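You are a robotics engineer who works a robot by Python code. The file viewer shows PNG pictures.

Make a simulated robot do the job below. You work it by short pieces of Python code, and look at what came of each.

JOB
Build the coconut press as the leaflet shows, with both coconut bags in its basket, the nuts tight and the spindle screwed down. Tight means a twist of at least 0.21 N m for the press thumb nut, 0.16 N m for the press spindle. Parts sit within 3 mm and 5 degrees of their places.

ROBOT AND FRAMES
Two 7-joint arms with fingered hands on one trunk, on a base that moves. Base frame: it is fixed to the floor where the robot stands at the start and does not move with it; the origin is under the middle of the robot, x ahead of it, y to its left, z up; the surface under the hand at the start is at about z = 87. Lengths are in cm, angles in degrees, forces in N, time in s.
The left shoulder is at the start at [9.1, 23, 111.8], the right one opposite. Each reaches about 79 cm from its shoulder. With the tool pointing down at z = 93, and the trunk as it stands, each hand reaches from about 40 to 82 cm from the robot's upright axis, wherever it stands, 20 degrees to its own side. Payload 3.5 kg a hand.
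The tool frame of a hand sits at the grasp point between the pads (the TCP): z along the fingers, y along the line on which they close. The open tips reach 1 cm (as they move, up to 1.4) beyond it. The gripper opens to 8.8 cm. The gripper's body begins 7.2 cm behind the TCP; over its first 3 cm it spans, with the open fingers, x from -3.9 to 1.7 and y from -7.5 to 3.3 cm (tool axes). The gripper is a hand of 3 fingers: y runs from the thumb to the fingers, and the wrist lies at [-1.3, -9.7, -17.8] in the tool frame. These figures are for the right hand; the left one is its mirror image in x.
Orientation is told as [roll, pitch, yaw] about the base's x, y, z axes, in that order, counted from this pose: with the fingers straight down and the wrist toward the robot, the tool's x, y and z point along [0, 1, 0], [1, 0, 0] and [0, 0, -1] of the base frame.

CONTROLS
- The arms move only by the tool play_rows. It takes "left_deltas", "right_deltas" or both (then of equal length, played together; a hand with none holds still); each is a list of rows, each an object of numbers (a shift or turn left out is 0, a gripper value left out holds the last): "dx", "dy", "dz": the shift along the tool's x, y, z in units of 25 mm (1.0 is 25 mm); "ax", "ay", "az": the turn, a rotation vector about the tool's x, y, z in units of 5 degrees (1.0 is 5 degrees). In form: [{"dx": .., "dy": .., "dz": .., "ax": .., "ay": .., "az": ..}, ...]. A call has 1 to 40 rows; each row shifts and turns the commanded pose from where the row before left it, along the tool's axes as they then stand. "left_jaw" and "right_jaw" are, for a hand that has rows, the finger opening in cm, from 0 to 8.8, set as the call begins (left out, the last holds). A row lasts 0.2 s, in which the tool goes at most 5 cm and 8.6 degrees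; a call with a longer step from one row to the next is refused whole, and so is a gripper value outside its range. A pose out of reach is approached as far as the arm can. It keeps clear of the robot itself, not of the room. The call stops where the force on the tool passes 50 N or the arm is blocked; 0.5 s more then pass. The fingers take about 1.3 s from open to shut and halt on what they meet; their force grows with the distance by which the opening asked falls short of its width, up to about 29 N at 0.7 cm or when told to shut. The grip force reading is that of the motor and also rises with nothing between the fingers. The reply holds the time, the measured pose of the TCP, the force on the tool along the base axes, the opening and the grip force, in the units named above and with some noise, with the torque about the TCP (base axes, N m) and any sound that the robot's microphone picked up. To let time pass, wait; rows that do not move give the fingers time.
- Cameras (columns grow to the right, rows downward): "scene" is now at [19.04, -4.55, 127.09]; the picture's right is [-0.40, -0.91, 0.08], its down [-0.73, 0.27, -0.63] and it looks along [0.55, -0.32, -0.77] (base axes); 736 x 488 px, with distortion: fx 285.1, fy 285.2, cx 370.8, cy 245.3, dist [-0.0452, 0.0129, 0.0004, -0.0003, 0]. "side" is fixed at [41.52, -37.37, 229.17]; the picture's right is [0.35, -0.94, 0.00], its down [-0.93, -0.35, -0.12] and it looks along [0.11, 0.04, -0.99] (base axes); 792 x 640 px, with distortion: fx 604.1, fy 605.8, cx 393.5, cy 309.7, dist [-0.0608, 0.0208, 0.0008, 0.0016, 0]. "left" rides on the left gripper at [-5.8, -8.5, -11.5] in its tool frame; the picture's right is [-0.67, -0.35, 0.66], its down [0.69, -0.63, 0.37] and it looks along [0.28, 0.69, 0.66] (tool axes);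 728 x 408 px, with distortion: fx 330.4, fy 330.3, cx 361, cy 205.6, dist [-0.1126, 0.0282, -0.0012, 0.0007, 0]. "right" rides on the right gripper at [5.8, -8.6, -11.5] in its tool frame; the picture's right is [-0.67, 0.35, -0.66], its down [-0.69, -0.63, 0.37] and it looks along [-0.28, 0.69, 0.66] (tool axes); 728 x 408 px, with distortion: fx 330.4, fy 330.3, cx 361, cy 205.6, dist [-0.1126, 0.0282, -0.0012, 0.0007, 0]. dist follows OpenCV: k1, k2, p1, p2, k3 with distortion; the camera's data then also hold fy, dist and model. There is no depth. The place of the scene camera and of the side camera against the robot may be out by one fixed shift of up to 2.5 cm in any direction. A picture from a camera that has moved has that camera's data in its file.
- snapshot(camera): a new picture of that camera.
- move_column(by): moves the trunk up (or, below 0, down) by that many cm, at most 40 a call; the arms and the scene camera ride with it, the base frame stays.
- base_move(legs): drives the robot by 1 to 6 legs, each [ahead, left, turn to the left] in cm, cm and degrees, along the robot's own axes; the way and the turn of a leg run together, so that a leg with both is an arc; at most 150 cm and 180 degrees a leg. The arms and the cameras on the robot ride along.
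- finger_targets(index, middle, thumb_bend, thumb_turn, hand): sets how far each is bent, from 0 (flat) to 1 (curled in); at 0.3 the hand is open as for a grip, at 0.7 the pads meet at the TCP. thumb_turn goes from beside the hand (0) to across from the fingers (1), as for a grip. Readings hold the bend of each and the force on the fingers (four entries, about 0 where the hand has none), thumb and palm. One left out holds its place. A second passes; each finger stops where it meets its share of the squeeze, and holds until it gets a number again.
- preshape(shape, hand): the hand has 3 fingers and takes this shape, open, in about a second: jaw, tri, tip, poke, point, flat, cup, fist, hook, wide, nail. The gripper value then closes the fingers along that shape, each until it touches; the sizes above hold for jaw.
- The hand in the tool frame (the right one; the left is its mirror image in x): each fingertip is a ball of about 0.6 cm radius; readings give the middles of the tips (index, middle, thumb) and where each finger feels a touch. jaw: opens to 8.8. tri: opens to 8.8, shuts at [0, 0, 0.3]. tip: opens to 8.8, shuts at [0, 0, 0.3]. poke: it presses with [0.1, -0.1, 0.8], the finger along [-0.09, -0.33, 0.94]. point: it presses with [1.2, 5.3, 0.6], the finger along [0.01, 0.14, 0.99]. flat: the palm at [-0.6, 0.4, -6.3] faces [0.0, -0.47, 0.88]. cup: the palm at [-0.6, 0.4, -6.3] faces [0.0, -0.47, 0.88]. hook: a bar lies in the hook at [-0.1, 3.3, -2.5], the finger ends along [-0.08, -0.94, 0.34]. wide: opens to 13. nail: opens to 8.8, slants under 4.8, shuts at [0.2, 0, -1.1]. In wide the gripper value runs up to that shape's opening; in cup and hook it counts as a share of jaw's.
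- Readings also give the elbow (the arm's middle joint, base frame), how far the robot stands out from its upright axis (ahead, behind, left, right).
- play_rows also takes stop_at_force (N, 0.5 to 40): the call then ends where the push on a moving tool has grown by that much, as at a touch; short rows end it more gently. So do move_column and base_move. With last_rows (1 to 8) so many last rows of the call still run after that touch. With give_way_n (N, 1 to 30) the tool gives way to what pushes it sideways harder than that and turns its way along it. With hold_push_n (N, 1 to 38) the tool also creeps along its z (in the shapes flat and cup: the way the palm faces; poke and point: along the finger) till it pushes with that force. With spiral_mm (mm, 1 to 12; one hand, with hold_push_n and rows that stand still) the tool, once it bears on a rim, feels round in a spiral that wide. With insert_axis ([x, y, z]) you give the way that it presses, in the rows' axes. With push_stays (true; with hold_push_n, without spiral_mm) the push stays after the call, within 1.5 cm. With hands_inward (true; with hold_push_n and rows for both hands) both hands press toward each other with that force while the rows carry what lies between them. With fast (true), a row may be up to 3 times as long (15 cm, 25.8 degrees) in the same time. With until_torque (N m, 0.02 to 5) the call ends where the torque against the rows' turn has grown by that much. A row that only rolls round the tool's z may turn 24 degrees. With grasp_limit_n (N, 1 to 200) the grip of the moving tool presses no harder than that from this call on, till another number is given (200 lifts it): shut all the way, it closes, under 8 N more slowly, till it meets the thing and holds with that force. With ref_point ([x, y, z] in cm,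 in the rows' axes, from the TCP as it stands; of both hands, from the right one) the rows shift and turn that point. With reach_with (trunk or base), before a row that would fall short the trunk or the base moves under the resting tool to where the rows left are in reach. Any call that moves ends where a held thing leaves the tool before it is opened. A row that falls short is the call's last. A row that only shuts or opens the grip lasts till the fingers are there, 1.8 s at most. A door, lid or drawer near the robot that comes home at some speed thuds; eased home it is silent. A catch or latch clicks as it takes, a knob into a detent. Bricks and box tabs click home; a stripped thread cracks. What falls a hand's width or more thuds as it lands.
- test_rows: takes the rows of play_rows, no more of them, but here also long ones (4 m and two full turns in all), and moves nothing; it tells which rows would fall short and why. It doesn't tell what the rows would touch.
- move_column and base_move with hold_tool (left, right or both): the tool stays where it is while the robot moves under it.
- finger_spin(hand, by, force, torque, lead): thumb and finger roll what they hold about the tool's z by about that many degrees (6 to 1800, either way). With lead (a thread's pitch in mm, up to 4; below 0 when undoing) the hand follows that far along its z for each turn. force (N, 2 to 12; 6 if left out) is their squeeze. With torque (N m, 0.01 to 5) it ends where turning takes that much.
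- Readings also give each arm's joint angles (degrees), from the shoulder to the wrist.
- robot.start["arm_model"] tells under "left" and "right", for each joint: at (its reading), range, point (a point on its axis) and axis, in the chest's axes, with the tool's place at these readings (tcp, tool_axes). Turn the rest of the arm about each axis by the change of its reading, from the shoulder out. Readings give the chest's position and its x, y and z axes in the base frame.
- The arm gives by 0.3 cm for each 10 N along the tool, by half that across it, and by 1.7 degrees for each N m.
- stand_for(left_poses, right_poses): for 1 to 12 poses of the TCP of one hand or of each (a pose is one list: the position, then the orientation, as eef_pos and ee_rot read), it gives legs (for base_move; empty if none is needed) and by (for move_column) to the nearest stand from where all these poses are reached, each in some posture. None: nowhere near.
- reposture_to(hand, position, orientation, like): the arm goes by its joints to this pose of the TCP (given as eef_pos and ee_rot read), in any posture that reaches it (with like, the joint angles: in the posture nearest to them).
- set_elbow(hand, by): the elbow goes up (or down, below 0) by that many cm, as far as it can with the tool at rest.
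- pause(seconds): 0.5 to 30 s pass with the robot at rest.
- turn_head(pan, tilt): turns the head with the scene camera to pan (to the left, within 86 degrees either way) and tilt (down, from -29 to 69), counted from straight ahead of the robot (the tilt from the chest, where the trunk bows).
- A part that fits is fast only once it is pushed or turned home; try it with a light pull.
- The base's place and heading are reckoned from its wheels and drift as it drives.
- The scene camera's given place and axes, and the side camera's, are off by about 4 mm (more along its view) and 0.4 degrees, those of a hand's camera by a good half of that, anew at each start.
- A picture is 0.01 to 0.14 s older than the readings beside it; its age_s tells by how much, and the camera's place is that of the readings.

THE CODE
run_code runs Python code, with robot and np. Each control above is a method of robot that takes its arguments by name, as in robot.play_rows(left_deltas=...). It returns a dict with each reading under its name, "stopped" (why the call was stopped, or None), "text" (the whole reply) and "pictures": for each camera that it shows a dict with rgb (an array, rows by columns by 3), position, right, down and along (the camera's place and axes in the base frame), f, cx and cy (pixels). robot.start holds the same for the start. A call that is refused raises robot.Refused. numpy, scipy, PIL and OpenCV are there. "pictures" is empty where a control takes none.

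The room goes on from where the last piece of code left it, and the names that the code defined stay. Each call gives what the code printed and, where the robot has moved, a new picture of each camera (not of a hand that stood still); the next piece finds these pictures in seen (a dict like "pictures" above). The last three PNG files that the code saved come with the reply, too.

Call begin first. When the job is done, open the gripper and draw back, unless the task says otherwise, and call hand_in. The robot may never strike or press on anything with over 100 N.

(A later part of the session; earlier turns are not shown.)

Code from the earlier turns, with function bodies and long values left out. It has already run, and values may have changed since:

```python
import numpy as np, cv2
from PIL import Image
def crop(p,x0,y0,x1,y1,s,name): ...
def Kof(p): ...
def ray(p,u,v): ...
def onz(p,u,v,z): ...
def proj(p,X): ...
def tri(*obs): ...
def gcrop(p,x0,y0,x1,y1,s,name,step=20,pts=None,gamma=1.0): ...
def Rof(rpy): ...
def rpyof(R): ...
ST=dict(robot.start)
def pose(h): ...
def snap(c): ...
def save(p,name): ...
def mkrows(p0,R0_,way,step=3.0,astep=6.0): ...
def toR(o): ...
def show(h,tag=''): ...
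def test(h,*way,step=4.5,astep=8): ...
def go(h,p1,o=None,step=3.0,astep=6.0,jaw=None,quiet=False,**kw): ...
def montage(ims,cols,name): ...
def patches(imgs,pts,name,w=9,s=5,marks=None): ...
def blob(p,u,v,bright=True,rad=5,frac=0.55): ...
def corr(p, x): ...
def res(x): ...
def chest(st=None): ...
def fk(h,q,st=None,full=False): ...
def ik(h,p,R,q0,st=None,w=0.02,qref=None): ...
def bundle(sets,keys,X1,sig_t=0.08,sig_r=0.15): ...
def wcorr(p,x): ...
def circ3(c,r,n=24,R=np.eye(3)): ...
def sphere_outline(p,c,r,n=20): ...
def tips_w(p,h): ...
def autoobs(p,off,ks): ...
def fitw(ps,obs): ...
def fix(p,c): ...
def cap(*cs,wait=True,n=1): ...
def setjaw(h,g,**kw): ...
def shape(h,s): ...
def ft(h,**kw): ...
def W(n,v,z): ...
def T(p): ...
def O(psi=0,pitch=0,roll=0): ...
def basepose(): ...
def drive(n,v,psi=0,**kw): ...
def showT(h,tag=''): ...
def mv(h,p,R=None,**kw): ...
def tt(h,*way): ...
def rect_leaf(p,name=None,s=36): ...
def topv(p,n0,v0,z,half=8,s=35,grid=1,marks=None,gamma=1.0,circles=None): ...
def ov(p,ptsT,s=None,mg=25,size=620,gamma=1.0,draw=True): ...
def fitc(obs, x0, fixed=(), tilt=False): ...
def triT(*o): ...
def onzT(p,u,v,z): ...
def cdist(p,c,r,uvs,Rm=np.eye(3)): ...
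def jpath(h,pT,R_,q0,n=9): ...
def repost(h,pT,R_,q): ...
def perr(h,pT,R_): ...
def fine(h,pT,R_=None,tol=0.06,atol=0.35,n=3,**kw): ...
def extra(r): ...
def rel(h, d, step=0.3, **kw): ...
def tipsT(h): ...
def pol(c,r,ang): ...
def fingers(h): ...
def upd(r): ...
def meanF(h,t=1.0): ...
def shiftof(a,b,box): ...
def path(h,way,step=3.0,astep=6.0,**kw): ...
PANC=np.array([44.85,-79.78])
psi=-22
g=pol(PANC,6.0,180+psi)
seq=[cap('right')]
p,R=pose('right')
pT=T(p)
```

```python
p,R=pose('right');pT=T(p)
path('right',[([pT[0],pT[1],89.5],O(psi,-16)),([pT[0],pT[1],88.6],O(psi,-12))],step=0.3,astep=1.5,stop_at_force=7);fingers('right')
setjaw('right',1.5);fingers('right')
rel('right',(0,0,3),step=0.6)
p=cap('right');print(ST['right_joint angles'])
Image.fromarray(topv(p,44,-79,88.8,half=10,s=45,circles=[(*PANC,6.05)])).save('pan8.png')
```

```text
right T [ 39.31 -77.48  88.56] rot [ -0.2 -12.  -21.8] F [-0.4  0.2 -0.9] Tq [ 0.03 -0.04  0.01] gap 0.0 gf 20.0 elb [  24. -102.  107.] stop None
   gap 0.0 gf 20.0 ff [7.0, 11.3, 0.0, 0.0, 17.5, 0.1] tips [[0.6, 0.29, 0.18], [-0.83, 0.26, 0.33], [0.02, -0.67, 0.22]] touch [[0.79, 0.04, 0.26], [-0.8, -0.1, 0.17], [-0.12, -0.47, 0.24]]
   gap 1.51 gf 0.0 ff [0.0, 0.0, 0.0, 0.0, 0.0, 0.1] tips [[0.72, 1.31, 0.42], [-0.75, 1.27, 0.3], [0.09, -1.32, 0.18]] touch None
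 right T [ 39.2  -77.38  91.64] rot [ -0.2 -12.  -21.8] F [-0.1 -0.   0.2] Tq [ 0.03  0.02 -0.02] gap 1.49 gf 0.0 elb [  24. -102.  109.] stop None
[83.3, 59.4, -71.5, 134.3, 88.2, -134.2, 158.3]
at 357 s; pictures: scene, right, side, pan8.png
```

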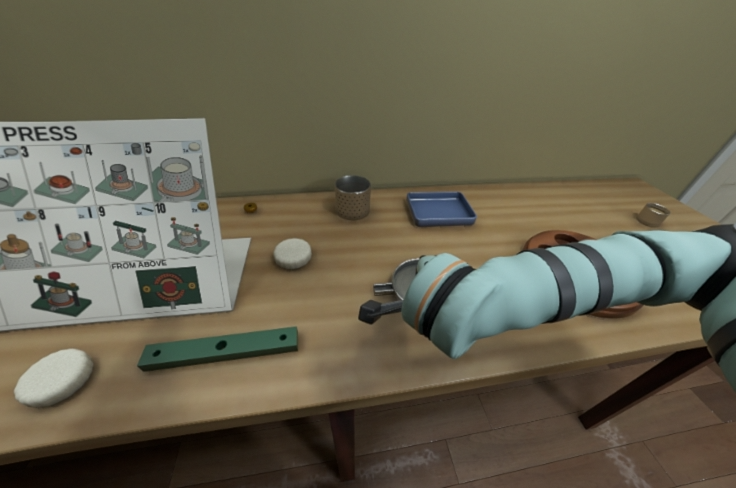

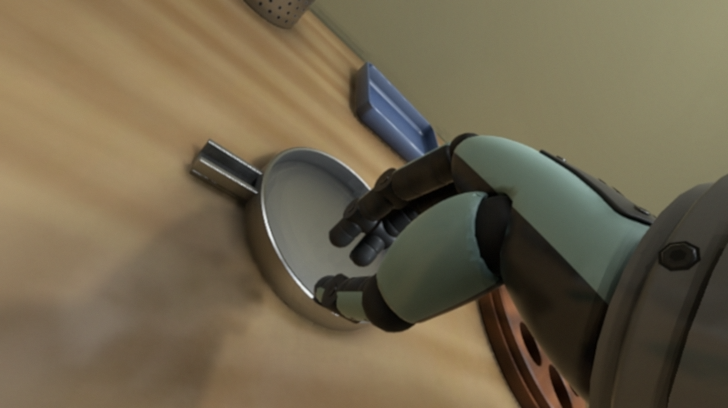

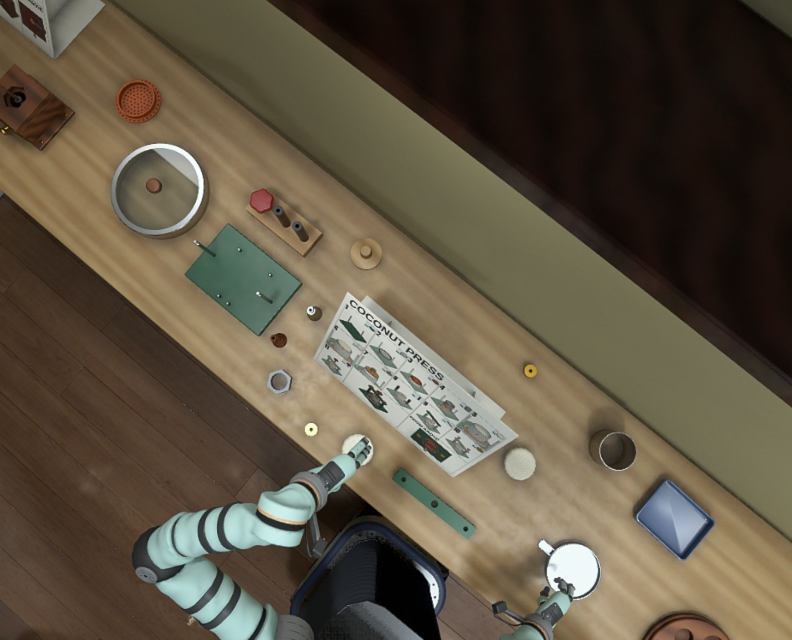

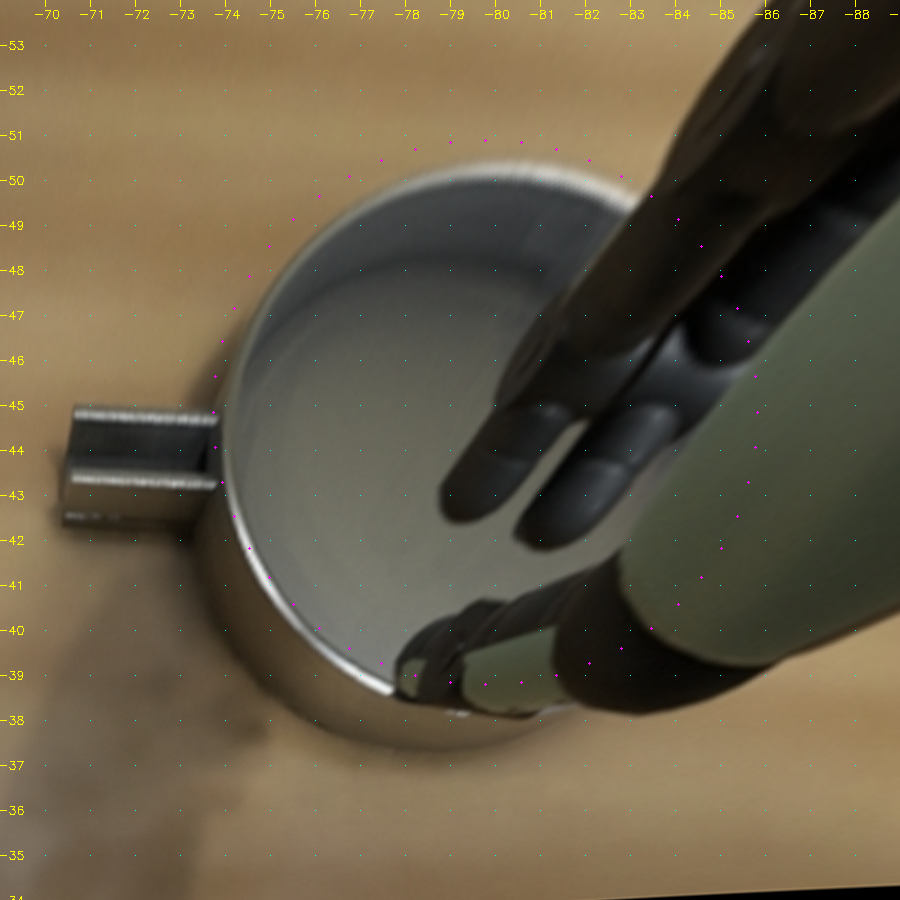

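```python
PANC=np.array([44.2,-80.1]);psi=-12
g=pol(PANC,6.05,180+psi)
fine('right',(*g,90.5),O(psi,-8))
fine('right',(*g,88.7),O(psi,-8),step=0.3,stop_at_force=3,n=1)
rel('right',(0,0,-0.8),step=0.06,stop_at_force=2.5);fingers('right')
setjaw('right',0,grasp_limit_n=22);showT('right');fingers('right')
seq=[cap('right')]
p,R=pose('right');pT=T(p)
path('right',[(pT+[0,0,1.2],O(psi,-13)),(pT+[0,0,3.5],O(psi,-22))],step=0.4,astep=1.5);fingers('right');print(ST['right_joint angles'])
seq.append(cap('right'))
for i in range(4):
    upd(robot.pause(seconds=4));seq.append(cap('right'));fingers('right')
print(meanF('right'))
montage([gcrop(q,180,60,430,330,1.9,None) for q in seq],3,'pan9.png')
```

```text
right T [ 38.11 -78.73  90.62] rot [  0.1  -8.1 -12. ] F [ 1.2 -0.5 -0.6] Tq [ 0.02  0.02 -0.01] gap 1.49 gf 0.1 elb [  21. -106.  108.] stop None
 right T [ 38.4  -78.89  88.7 ] rot [  0.1  -8.1 -11.5] F [ 0.3 -0.3  0.6] Tq [ 0.02 -0.   -0.02] gap 1.49 gf 0.0 elb [  21. -106.  106.] stop None
  >> stopped in row 13 (right hand): the force on the tool changed by as much as was asked; the commanded pose now lies on the row's line, as far along as the tool got
 right T [ 38.53 -78.79  88.23] rot [  0.1  -8.1 -11.5] F [ 0.2 -1.   3.2] Tq [0.01 0.01 0.  ] gap 1.38 gf 0.1 elb [  21. -106.  106.] stop stopped in row 13 (right hand): the force on the tool changed by as much as was asked; the commanded pose now lies on the row's line, as far along as the tool got
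   gap 1.38 gf 0.1 ff [0.0, 0.1, 0.1, 0.1, 2.5, 0.0] tips [[0.72, 1.31, 0.42], [-0.75, 1.27, 0.3], [0.05, -1.37, 0.3]] touch [None, None, [0.35, -1.71, 1.0]]
 right T [ 38.51 -78.73  88.28] rot [  0.2  -8.2 -11.5] F [-0.7  1.6  2.2] Tq [ 0.06 -0.06  0.  ] gap 0.0 gf 22.5 elb [  21. -106.  107.] stop None
   gap 0.0 gf 22.5 ff [12.5, 6.5, 0.1, 0.0, 14.9, 0.0] tips [[0.75, 0.59, 0.42], [-0.81, 0.53, 0.3], [0.03, -0.52, 0.32]] touch [[0.86, 0.38, 0.59], [-0.88, 0.14, 0.22], [0.0, -0.15, 0.29]]
 right T [ 38.57 -78.94  91.56] rot [  0.2 -21.7 -12.2] F [-0.3  0.3 -2.2] Tq [0.01 0.14 0.01] gap 0.0 gf 21.7 elb [  21. -106.  106.] stop None
   gap 0.0 gf 21.7 ff [12.4, 17.0, 0.1, 0.1, 27.6, 0.1] tips [[1.06, 0.31, 0.36], [-0.76, 0.85, 0.33], [-0.3, -0.42, 0.21]] touch [[0.9, 0.09, -0.06], [-0.95, 0.63, 0.29], [-0.23, -0.05, 0.25]]
[71.9, 64.3, -67.3, 142.6, 65.0, -127.6, 144.5]
   gap 0.0 gf 21.7 ff [12.8, 13.1, 0.0, 0.0, 25.2, 0.0] tips [[0.85, 0.56, 0.38], [-0.71, 0.75, 0.28], [0.09, -0.36, 0.23]] touch [[0.85, 0.52, -0.1], [-0.8, 0.48, 0.18], [0.06, -0.03, 0.42]]
   gap 0.0 gf 22.4 ff [12.7, 11.8, 0.0, 0.1, 24.4, 0.1] tips [[0.7, 0.56, 0.4], [-0.62, 0.4, 0.26], [0.11, -0.59, 0.32]] touch [[0.85, 0.41, 0.02], [-0.71, 0.17, 0.09], [0.08, -0.22, 0.36]]
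   gap 0.0 gf 22.1 ff [13.9, 13.5, 0.1, 0.0, 26.3, 0.1] tips [[0.85, 0.48, 0.4], [-0.68, 0.64, 0.31], [0.12, -0.54, 0.31]] touch [[1.03, 0.4, -0.01], [-0.73, 0.34, 0.06], [0.03, -0.23, 0.38]]
   gap 0.0 gf 22.0 ff [12.7, 13.8, 0.0, 0.0, 25.6, 0.0] tips [[0.87, 0.36, 0.4], [-0.65, 0.58, 0.35], [0.12, -0.54, 0.31]] touch [[1.04, 0.23, 0.08], [-0.62, 0.4, 0.23], [0.02, -0.16, 0.38]]
(array([ 0.64,  0.63, -2.6 ]), array([0.01, 0.15, 0.01]))
at 388 s; pictures: scene, right, side, pan9.png
```

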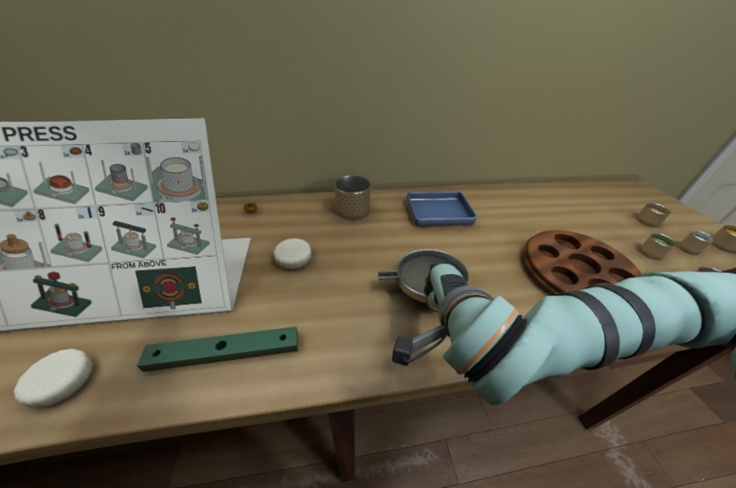

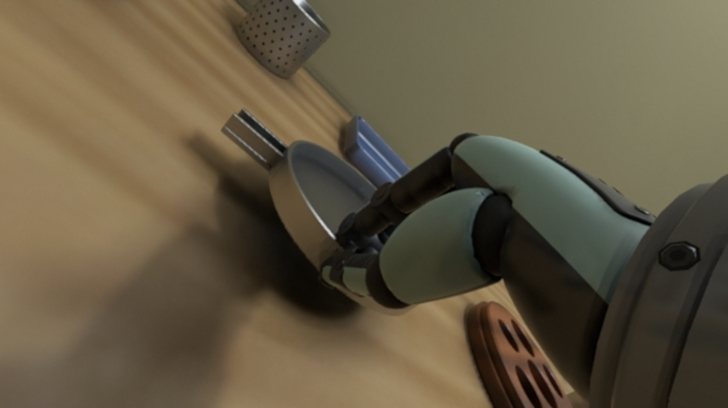

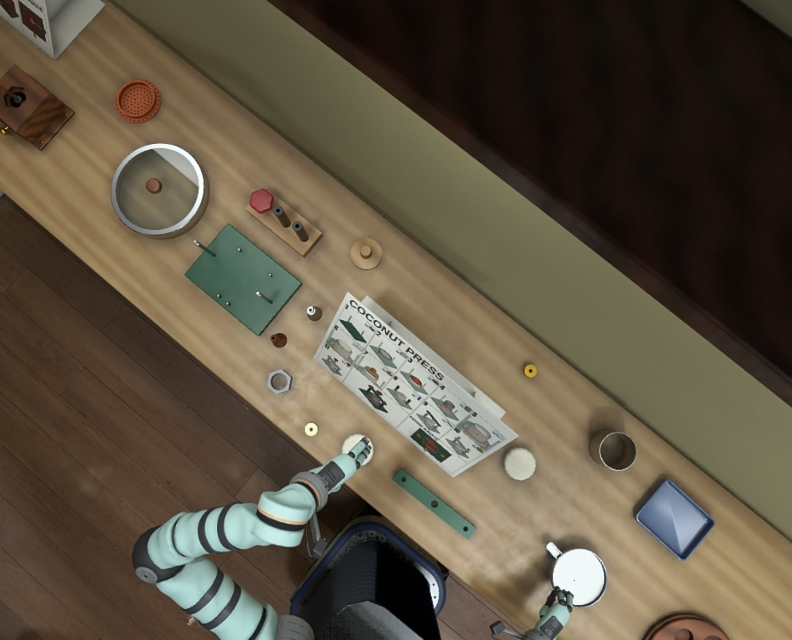

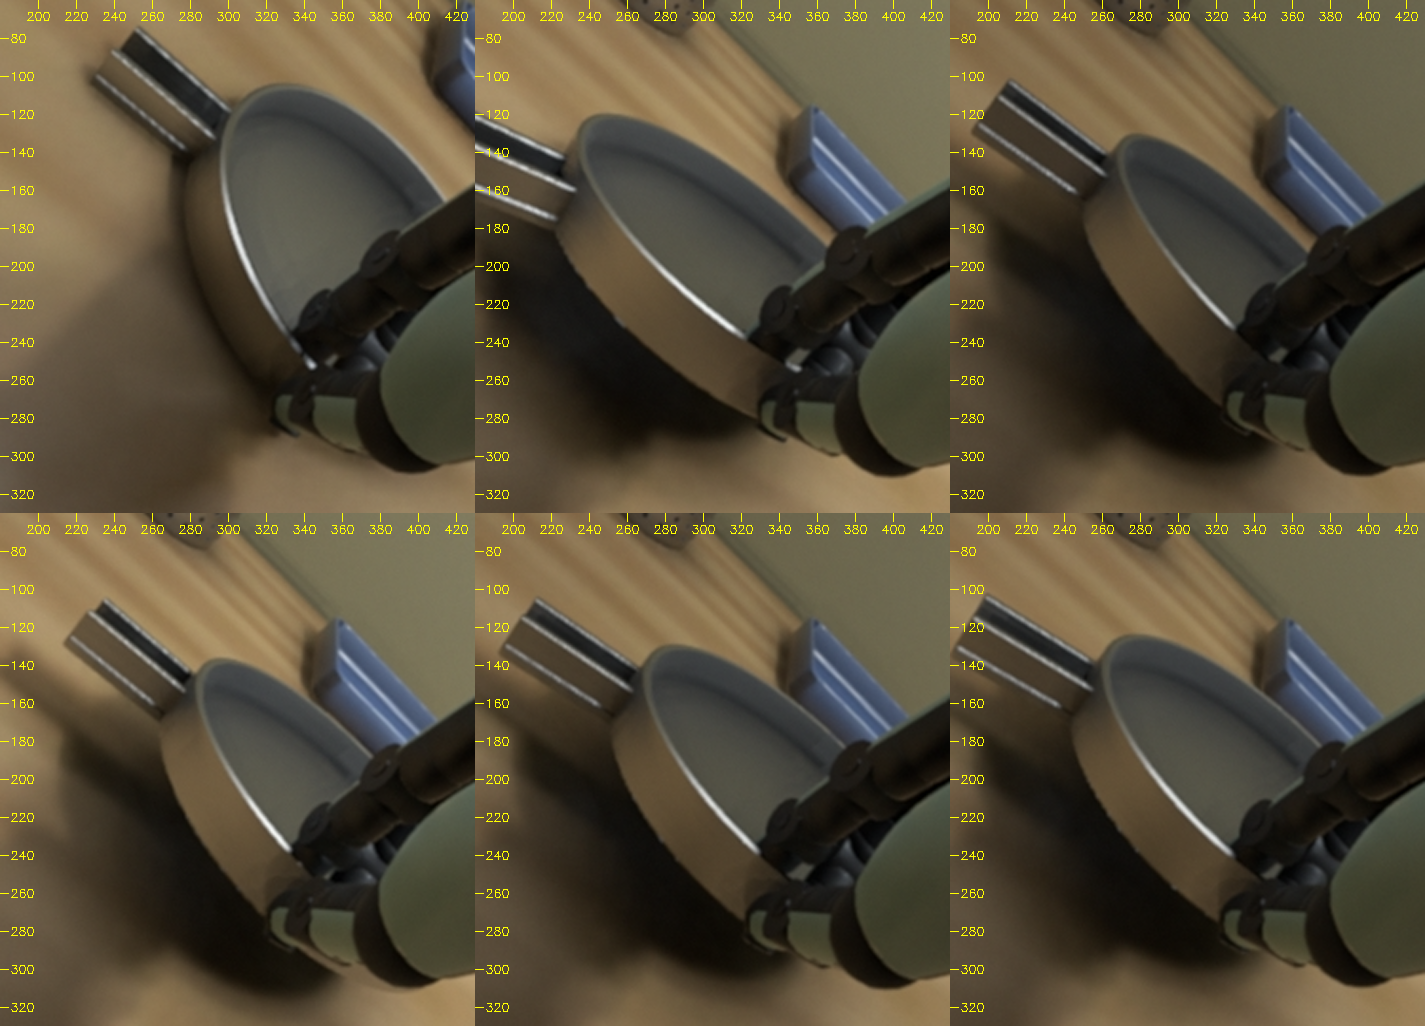

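```python
print(ST['right_bend'])
c=np.array([46.5,-78.5])
way=[((*pol(c,6.0,180+ps),91.6),O(ps,-22)) for ps in (-5,5,15,25,35,45,55)]
t=tt('right',*way);print(t)
if t.startswith('every'):
    path('right',way,step=1,astep=3);fingers('right');print(ST['right_joint angles'],ST['right_bend'])
    rel('right',(0,0,-1.3),step=0.3)
    seq=[]
    for i in range(6):
        seq.append(cap('right'));print(ST['right_bend'],end='');fingers('right')
    montage([gcrop(q,180,60,430,330,1.9,None) for q in seq],3,'pan10.png')
```

```text
[0.68, 0.71, 0.7, 1.0]
every row is in reach
 right T [ 42.99 -83.4   91.59] rot [ -0.4 -22.   55.2] F [-0.2  0.  -2.2] Tq [-0.11  0.06  0.01] gap 0.0 gf 22.0 elb [  16. -107.  124.] stop None
   gap 0.0 gf 22.0 ff [11.6, 12.8, 0.0, 0.1, 24.1, 0.0] tips [[0.52, 0.48, 0.41], [-0.7, 0.72, 0.28], [-0.18, -0.51, 0.21]] touch [[0.69, 0.41, -0.04], [-0.95, 0.47, 0.21], [-0.17, -0.16, 0.39]]
[127.4, 80.9, -144.7, 111.6, 42.3, 23.2, 39.6] [0.69, 0.69, 0.7, 1.0]
 right T [ 43.13 -83.4   90.41] rot [ -0.3 -21.9  55.1] F [ 0.3 -0.  -1.9] Tq [-0.11  0.09  0.04] gap 0.0 gf 22.3 elb [  15. -108.  122.] stop None
[0.7, 0.7, 0.7, 1.0]   gap 0.0 gf 21.9 ff [11.0, 12.5, 0.0, 0.1, 22.9, 0.1] tips [[0.6, 0.39, 0.43], [-0.82, 0.58, 0.26], [-0.18, -0.51, 0.21]] touch [[0.71, 0.32, 0.08], [-0.83, 0.47, 0.2], [-0.08, -0.23, 0.43]]
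[0.7, 0.7, 0.7, 1.0]   gap 0.0 gf 21.7 ff [11.7, 15.4, 0.0, 0.0, 25.1, 0.0] tips [[0.98, 0.39, 0.44], [-0.67, 0.67, 0.37], [-0.01, -0.47, 0.27]] touch [[1.03, 0.18, 0.1], [-0.73, 0.46, 0.18], [0.01, -0.3, 0.43]]
[0.67, 0.7, 0.7, 1.0]   gap 0.0 gf 21.4 ff [11.4, 14.1, 0.0, 0.0, 23.2, 0.0] tips [[0.98, 0.39, 0.44], [-0.67, 0.67, 0.37], [-0.01, -0.47, 0.27]] touch [[1.06, 0.23, 0.08], [-0.77, 0.42, 0.17], [-0.01, -0.23, 0.4]]
[0.67, 0.7, 0.7, 1.0]   gap 0.0 gf 22.2 ff [11.5, 14.0, 0.0, 0.1, 23.4, 0.0] tips [[0.98, 0.39, 0.44], [-0.67, 0.67, 0.37], [-0.01, -0.47, 0.27]] touch [[1.02, 0.21, 0.11], [-0.8, 0.39, 0.17], [-0.04, -0.23, 0.4]]
[0.68, 0.7, 0.7, 1.0]   gap 0.0 gf 22.6 ff [9.7, 13.2, 0.0, 0.0, 22.1, 0.0] tips [[0.72, 0.47, 0.37], [-0.78, 0.57, 0.28], [-0.01, -0.47, 0.27]] touch [[0.66, 0.34, 0.01], [-0.7, 0.36, 0.05], [0.01, -0.2, 0.36]]
[0.67, 0.71, 0.7, 1.0]   gap 0.0 gf 21.8 ff [16.0, 10.0, 0.0, 0.0, 24.2, 0.0] tips [[0.78, 0.59, 0.38], [-0.85, 0.3, 0.16], [0.44, -0.57, 0.29]] touch [[0.88, 0.32, 0.19], [-0.84, -0.01, 0.04], [0.31, -0.24, 0.38]]
at 399 s; pictures: scene, right, side, pan10.png
```

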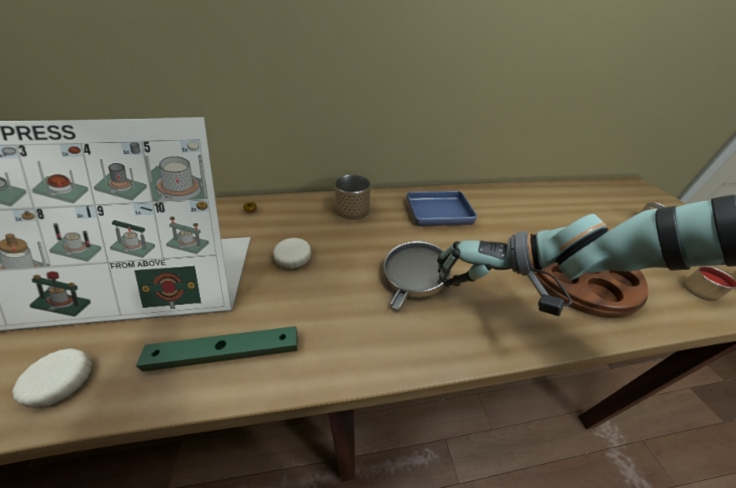

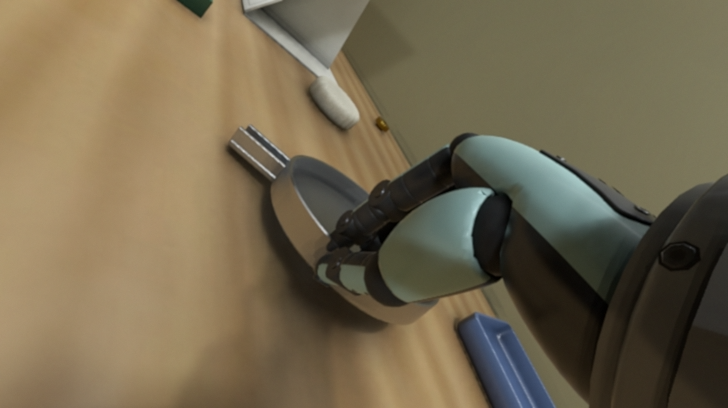

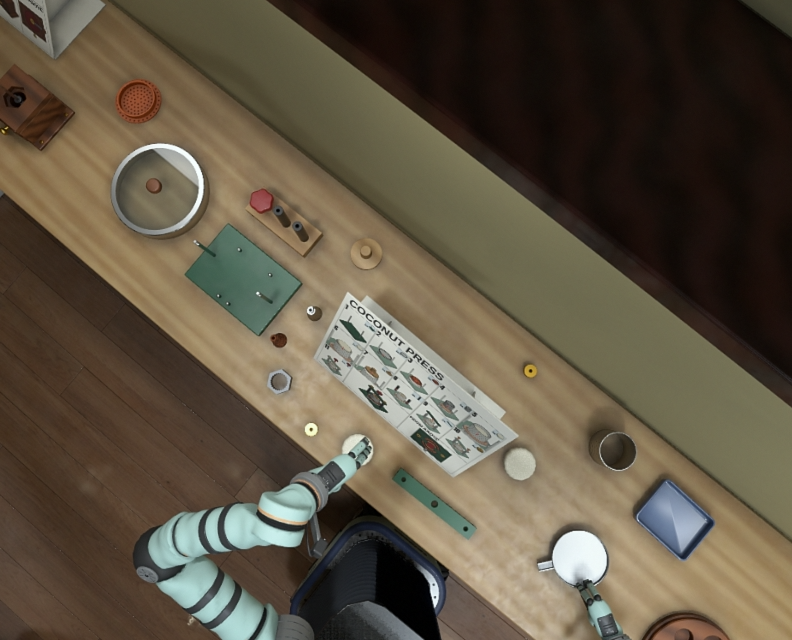

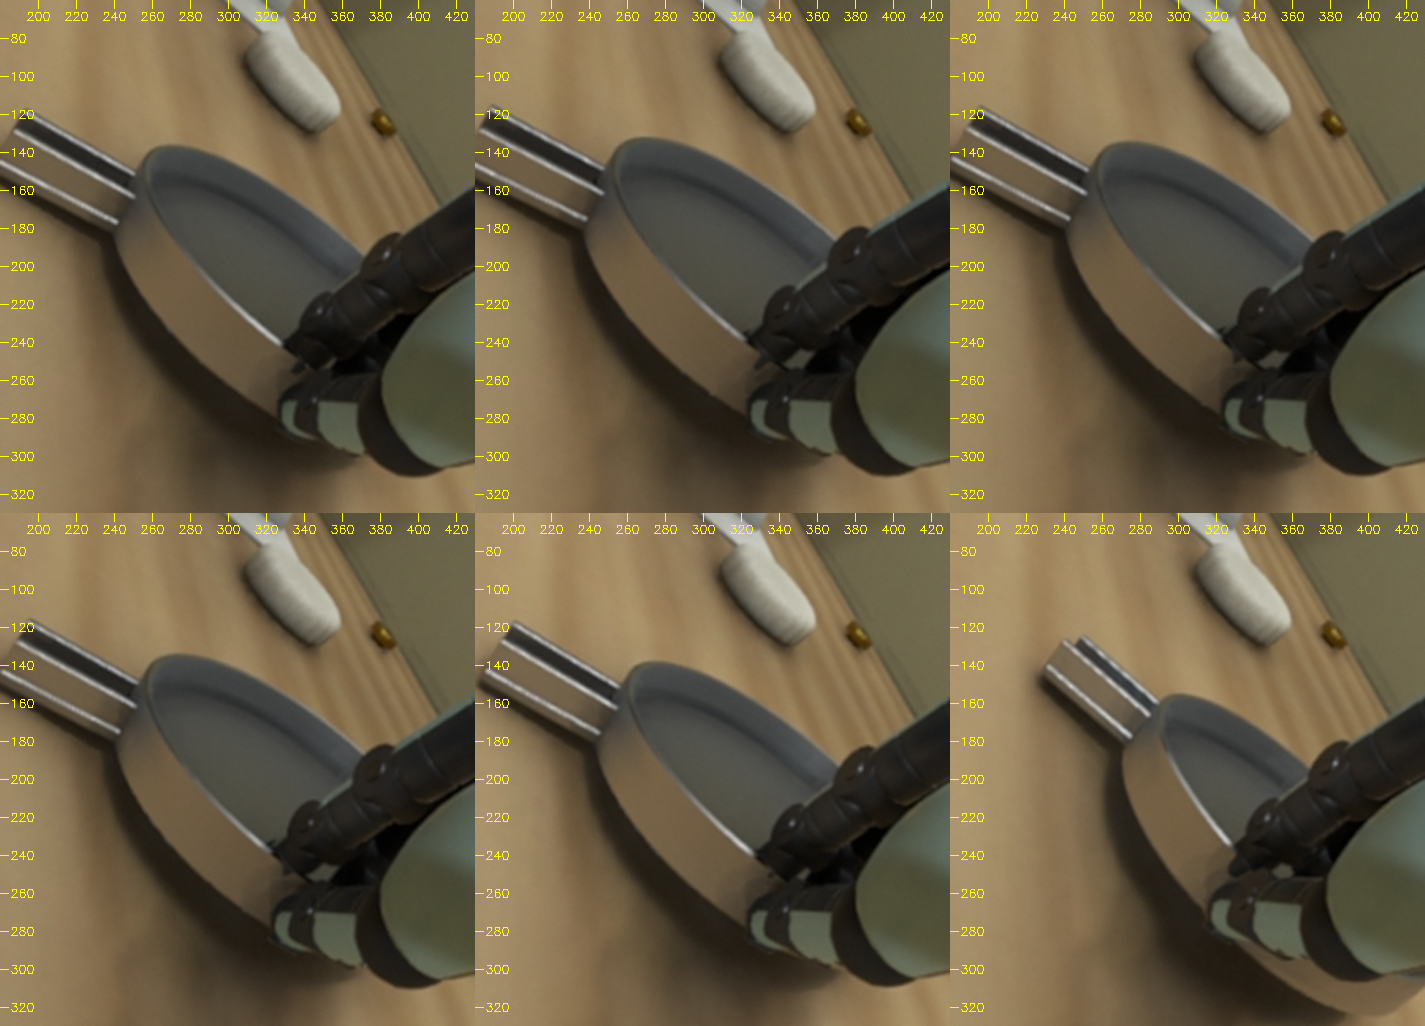

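```python
ft('right',index=0.76,middle=0.76,thumb_bend=0.76);print(ST['right_bend'],end='');fingers('right')
seq=[]
for i in range(6):
    upd(robot.pause(seconds=1.5));seq.append(cap('right'));print(ST['right_bend'],end='');fingers('right')
showT('right')
montage([gcrop(q,180,60,430,330,1.9,None) for q in seq],3,'pan11.png')
```

```text
[0.65, 0.72, 0.7, 1.0]   gap 0.28 gf 4.9 ff [1.0, 4.7, 0.1, 0.0, 5.1, 0.0] tips [[0.62, 0.88, 0.39], [-0.98, 0.24, 0.13], [0.11, -0.82, 0.33]] touch [[0.94, 0.63, 0.26], [-0.98, -0.02, -0.05], [-0.01, -0.45, 0.53]]
[0.65, 0.72, 0.7, 1.0]   gap 0.28 gf 5.2 ff [0.9, 4.8, 0.0, 0.0, 5.2, 0.0] tips [[0.62, 0.88, 0.39], [-0.98, 0.24, 0.13], [0.11, -0.82, 0.33]] touch [[0.88, 0.58, 0.19], [-1.05, 0.05, -0.13], [-0.03, -0.53, 0.52]]
[0.65, 0.72, 0.7, 1.0]   gap 0.28 gf 5.5 ff [0.9, 4.6, 0.0, 0.0, 5.2, 0.0] tips [[0.62, 0.88, 0.39], [-0.98, 0.24, 0.13], [0.11, -0.82, 0.33]] touch [[0.85, 0.62, 0.15], [-1.04, 0.03, -0.14], [-0.01, -0.49, 0.46]]
[0.65, 0.72, 0.7, 1.0]   gap 0.28 gf 5.0 ff [1.0, 4.6, 0.0, 0.1, 5.0, 0.1] tips [[0.62, 0.88, 0.39], [-0.98, 0.24, 0.13], [0.11, -0.82, 0.33]] touch [[0.95, 0.58, 0.2], [-1.05, -0.02, -0.13], [-0.07, -0.46, 0.53]]
[0.65, 0.72, 0.7, 1.0]   gap 0.28 gf 5.5 ff [0.9, 4.6, 0.1, 0.0, 5.3, 0.0] tips [[0.62, 0.88, 0.39], [-0.98, 0.24, 0.13], [0.11, -0.82, 0.33]] touch [[0.92, 0.54, 0.16], [-0.98, 0.01, -0.06], [-0.08, -0.51, 0.51]]
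[0.65, 0.72, 0.7, 1.0]   gap 0.28 gf 5.4 ff [0.9, 4.6, 0.0, 0.1, 5.1, 0.0] tips [[0.62, 0.88, 0.39], [-0.98, 0.24, 0.13], [0.11, -0.82, 0.33]] touch [[0.88, 0.56, 0.19], [-0.98, 0.03, -0.09], [0.0, -0.53, 0.46]]
[0.65, 0.72, 0.7, 1.0]   gap 0.28 gf 5.2 ff [0.9, 4.6, 0.0, 0.1, 5.2, 0.0] tips [[0.62, 0.88, 0.39], [-0.98, 0.24, 0.13], [0.11, -0.82, 0.33]] touch [[0.87, 0.63, 0.11], [-1.01, -0.02, -0.09], [-0.06, -0.47, 0.53]]
 right T [ 43.1  -83.41  90.42] rot [ -0.3 -22.   55.1] F [-0.1 -0.  -1.4] Tq [-0.02  0.03  0.05] gap 0.28 gf 5.2 elb [  15. -108.  122.] stop None
at 412 s; pictures: scene, side, pan11.png
```

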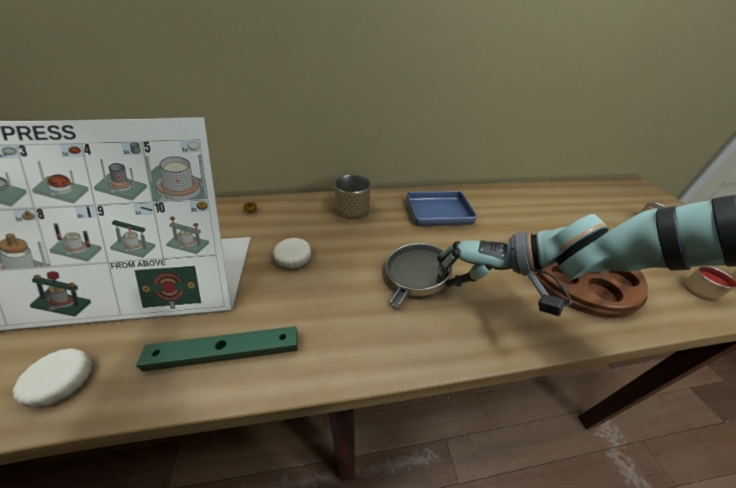

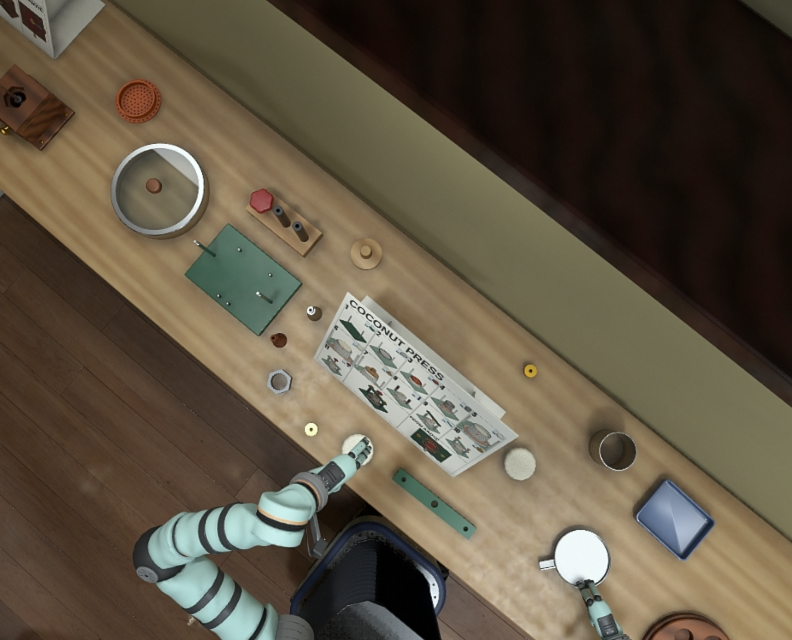

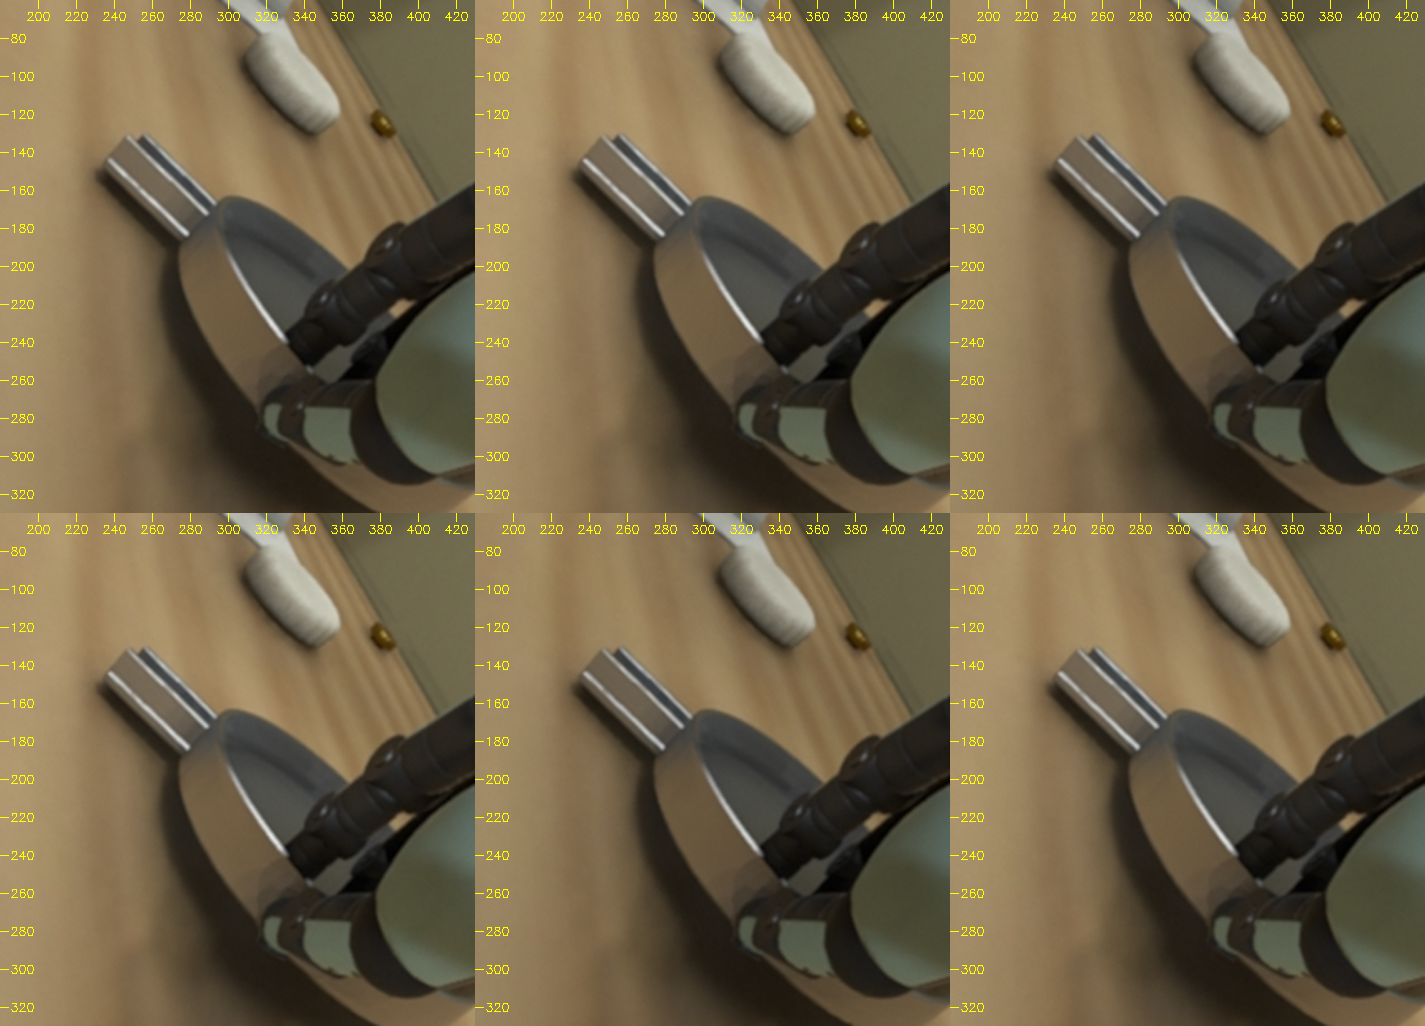

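```python
seq=[]
for v in (0.82,0.88,0.95):
    ft('right',index=v,middle=v-0.02,thumb_bend=v);print(v,ST['right_bend'],end='');fingers('right')
    for i in range(2):
        upd(robot.pause(seconds=1.5));seq.append(cap('right'));print(ST['right_bend'],end='');fingers('right')
    showT('right')
montage([gcrop(q,180,60,430,330,1.9,None) for q in seq],3,'pan12.png')
```

```text
0.82 [0.65, 0.72, 0.7, 1.0]   gap 0.0 gf 13.7 ff [5.6, 8.3, 0.0, 0.0, 14.5, 0.0] tips [[0.5, 1.0, 0.37], [-0.87, 0.38, 0.1], [0.39, -0.44, 0.12]] touch [[0.7, 0.92, 0.14], [-0.78, 0.0, -0.17], [0.01, -0.29, 0.56]]
[0.65, 0.72, 0.7, 0.99]   gap 0.0 gf 15.1 ff [5.6, 9.3, 0.0, 0.0, 15.6, 0.1] tips [[0.5, 1.0, 0.37], [-0.68, 0.32, 0.06], [0.49, -0.46, 0.07]] touch [[0.6, 0.94, 0.11], [-0.63, -0.03, -0.15], [0.18, -0.42, 0.64]]
[0.65, 0.72, 0.7, 0.99]   gap 0.0 gf 16.2 ff [5.6, 9.4, 0.0, 0.0, 15.7, 0.1] tips [[0.5, 1.0, 0.37], [-0.68, 0.32, 0.06], [0.49, -0.46, 0.07]] touch [[0.67, 0.87, 0.11], [-0.64, 0.02, -0.22], [0.14, -0.28, 0.68]]
 right T [ 43.11 -83.41  90.38] rot [ -0.2 -21.9  55.1] F [-0.2 -0.1 -2.1] Tq [-0.07  0.12 -0.01] gap 0.0 gf 16.2 elb [  15. -108.  122.] stop None
0.88 [0.67, 0.72, 0.7, 0.99]   gap 0.0 gf 16.5 ff [7.9, 8.3, 0.0, 0.0, 16.3, 0.0] tips [[0.61, 1.0, 0.43], [-0.82, 0.31, 0.01], [0.49, -0.46, 0.07]] touch [[0.81, 0.78, 0.04], [-0.64, 0.04, -0.23], [0.18, -0.27, 0.61]]
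[0.67, 0.72, 0.7, 0.99]   gap 0.0 gf 16.4 ff [8.1, 8.3, 0.0, 0.0, 16.3, 0.0] tips [[0.61, 1.0, 0.43], [-0.82, 0.31, 0.01], [0.49, -0.46, 0.07]] touch [[0.79, 0.83, 0.06], [-0.65, -0.03, -0.17], [0.2, -0.29, 0.56]]
[0.67, 0.72, 0.7, 0.99]   gap 0.0 gf 16.3 ff [8.1, 8.3, 0.0, 0.0, 16.2, 0.0] tips [[0.61, 1.0, 0.43], [-0.82, 0.31, 0.01], [0.49, -0.46, 0.07]] touch [[0.83, 0.82, 0.12], [-0.69, 0.07, -0.15], [0.2, -0.28, 0.6]]
 right T [ 43.11 -83.41  90.38] rot [ -0.2 -21.9  55.1] F [ 0.4  1.  -2.2] Tq [-0.06  0.1   0.01] gap 0.0 gf 16.3 elb [  15. -108.  122.] stop None
0.95 [0.67, 0.72, 0.7, 0.99]   gap 0.0 gf 16.2 ff [8.1, 8.1, 0.0, 0.0, 16.3, 0.1] tips [[0.46, 0.93, 0.23], [-0.77, 0.19, 0.06], [0.49, -0.46, 0.07]] touch [[0.7, 0.75, 0.11], [-0.69, 0.0, -0.18], [0.15, -0.39, 0.65]]
[0.67, 0.72, 0.7, 0.99]   gap 0.0 gf 16.3 ff [8.2, 8.2, 0.0, 0.1, 16.3, 0.1] tips [[0.46, 0.93, 0.23], [-0.77, 0.19, 0.06], [0.49, -0.46, 0.07]] touch [[0.66, 0.83, 0.08], [-0.79, 0.02, -0.22], [0.18, -0.43, 0.65]]
[0.67, 0.72, 0.7, 0.99]   gap 0.0 gf 16.4 ff [8.1, 8.2, 0.1, 0.0, 16.1, 0.0] tips [[0.46, 0.93, 0.23], [-0.77, 0.19, 0.06], [0.61, -0.36, 0.14]] touch [[0.65, 0.73, 0.05], [-0.71, -0.02, -0.18], [0.14, -0.38, 0.59]]
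 right T [ 43.11 -83.41  90.38] rot [ -0.2 -21.9  55.1] F [-0.1  0.6 -1.6] Tq [-0.07  0.1  -0.01] gap 0.0 gf 16.4 elb [  15. -108.  122.] stop None
at 426 s; pictures: scene, side, pan12.png
```

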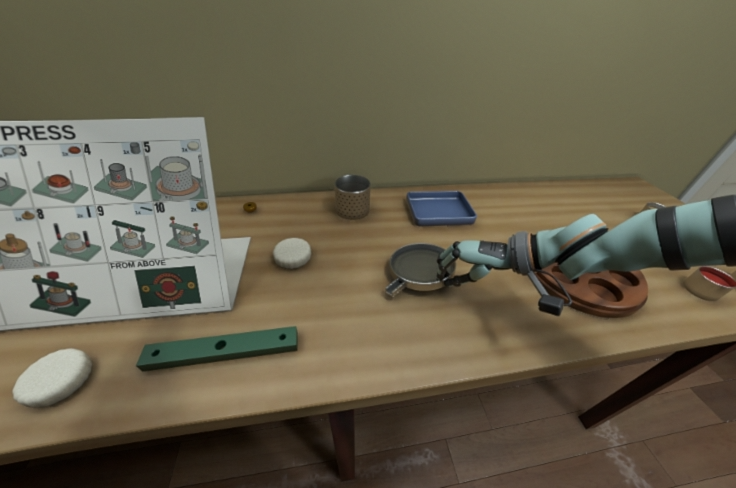

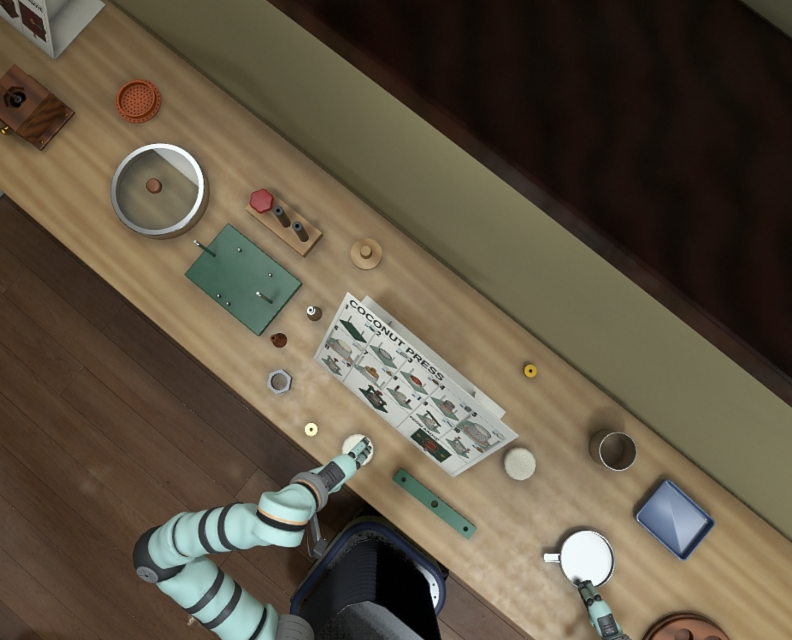

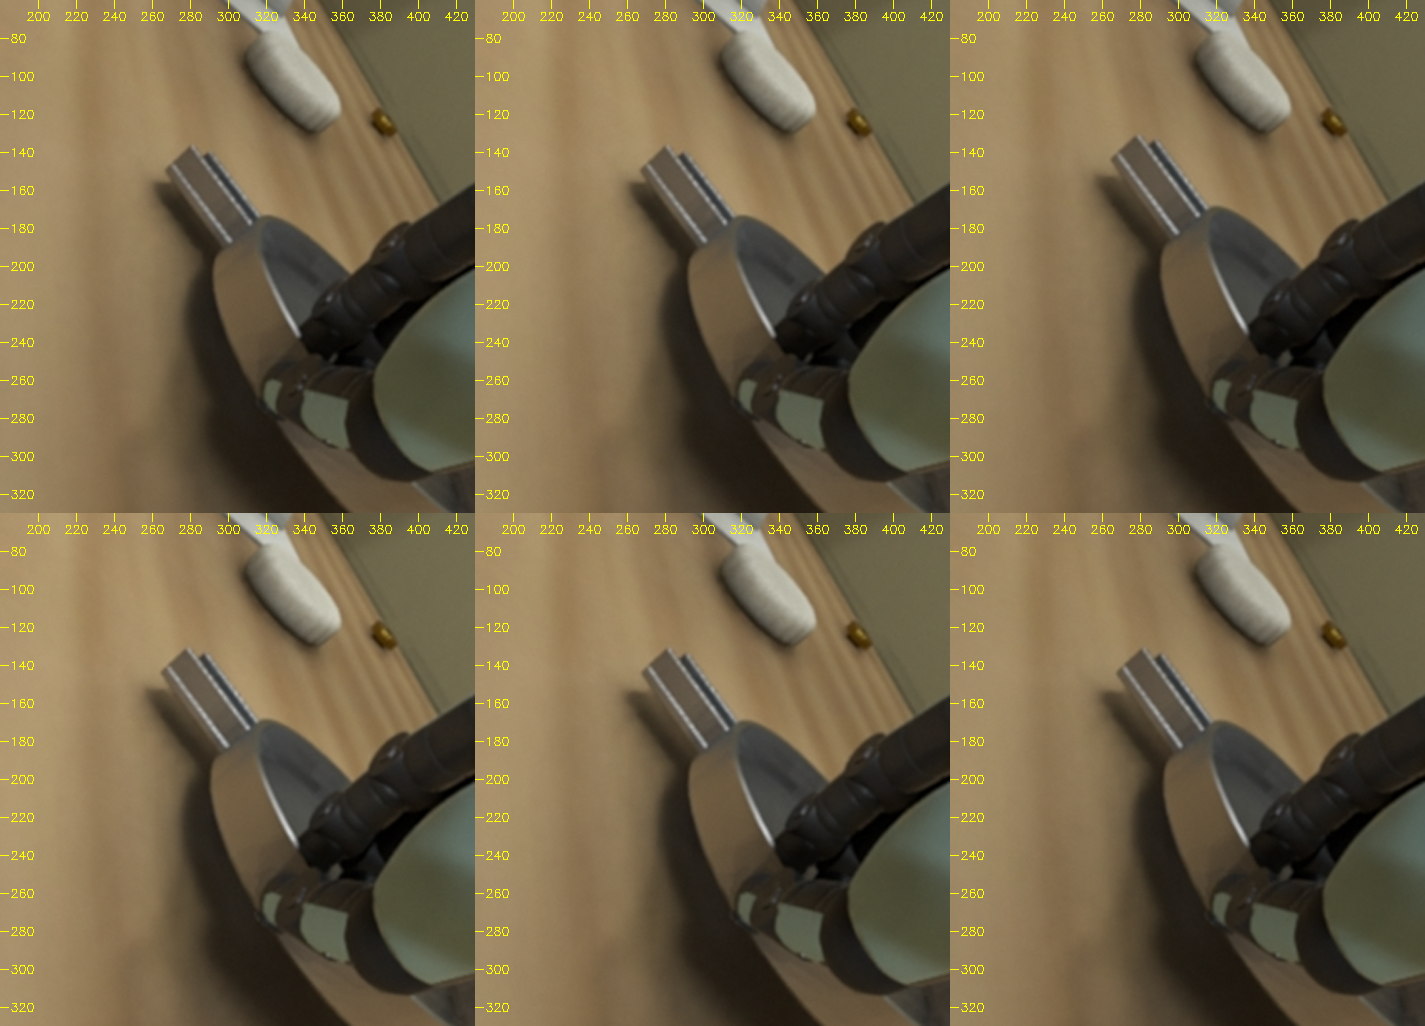

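```python
p,R=pose('right');pT=T(p)
c=pol(pT,6.0,32)
way=[((*pol(c,6.0,212+d),91.0),O(55+d,-22)) for d in (0,8,16,24)]
t=tt('right',*way);print(t)
path('right',way,step=0.7,astep=3);fingers('right')
pT=T(pose('right')[0])
path('right',[([pT[0],pT[1],89.3],O(79,-14)),([pT[0],pT[1],88.4],O(79,-9))],step=0.25,astep=1.5,stop_at_force=6);fingers('right')
setjaw('right',2.0);fingers('right')
rel('right',(0,0,4),step=0.6)
mv('right',(44,-80,106),O(45,-10))
qb=jpath('right',(44,-78,106),O(20,0),[90,65,-55,110,100,-100,80])
```

```text
every row is in reach
 right T [ 44.59 -85.17  91.13] rot [  0.1 -21.7  78.7] F [ 0.6  0.5 -2.7] Tq [-0.09  0.06  0.02] gap 0.0 gf 15.8 elb [  19. -106.  120.] stop None
   gap 0.0 gf 15.8 ff [8.7, 7.6, 0.0, 0.1, 16.0, 0.0] tips [[0.46, 0.93, 0.23], [-0.79, 0.08, -0.1], [0.61, -0.36, 0.14]] touch [[0.76, 0.82, 0.09], [-0.8, -0.07, -0.19], [0.34, -0.37, 0.56]]
 right T [ 44.6  -85.22  88.41] rot [-0.2 -9.2 79.1] F [-0.5  0.4 -0.3] Tq [0.03 0.03 0.  ] gap 0.0 gf 13.5 elb [  20. -105.  120.] stop None
   gap 0.0 gf 13.5 ff [7.3, 6.1, 0.0, 0.0, 13.3, 0.1] tips [[0.41, 0.74, 0.31], [-0.77, -0.06, -0.22], [0.72, -0.45, 0.14]] touch [[0.69, 0.63, 0.18], [-0.54, -0.42, -0.09], [0.45, -0.13, 0.1]]
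   gap 2.04 gf 0.1 ff [0.0, 0.0, 0.0, 0.1, 0.1, 0.0] tips [[0.78, 1.61, 0.34], [-0.82, 1.47, 0.33], [0.17, -1.57, 0.2]] touch None
 right T [ 44.62 -85.19  92.34] rot [-0.2 -9.1 79.1] F [ 0.1 -0.3  0. ] Tq [-0.04  0.03  0.  ] gap 2.09 gf 0.0 elb [  19. -106.  121.] stop None
 right T [ 44.07 -79.75 106.05] rot [  0.3 -10.   45. ] F [-0.1  0.2  0.4] Tq [-0.02 -0.03  0.  ] gap 2.09 gf 0.1 elb [  12. -105.  129.] stop None
[ 150.    82.1 -133.9  111.7  -57.2   31.5  159. ] [ 89.15  71.42 -47.61 112.49 108.53 -95.86  71.25] 0.0
0.0 [ 43.7  -79.62 106.4 ] [ -0. -10.  45.] elb [  12. -105.  129.]
0.12 [ 45.55 -73.14 110.82] [  2. -27.  49.] elb [  14. -105.  128.]
0.25 [ 47.83 -69.58 115.46] [  4. -42.  45.] elb [  16. -105.  127.]
0.38 [ 50.45 -68.95 118.71] [ 10. -51.  33.] elb [  17. -104.  125.]
0.5 [ 52.78 -70.41 119.38] [ 16. -51.  17.] elb [  19. -104.  123.]
0.62 [ 53.8  -72.75 117.27] [ 16. -44.   7.] elb [  20. -105.  121.]
0.75 [ 52.65 -74.92 113.31] [ 10. -31.   5.] elb [  20. -105.  119.]
0.88 [ 49.16 -76.57 109.08] [  4. -16.   9.] elb [  21. -105.  117.]
1.0 [ 44. -78. 106.] [-0.  0. 20.] elb [  21. -106.  115.]
at 437 s; pictures: scene, right, side
```

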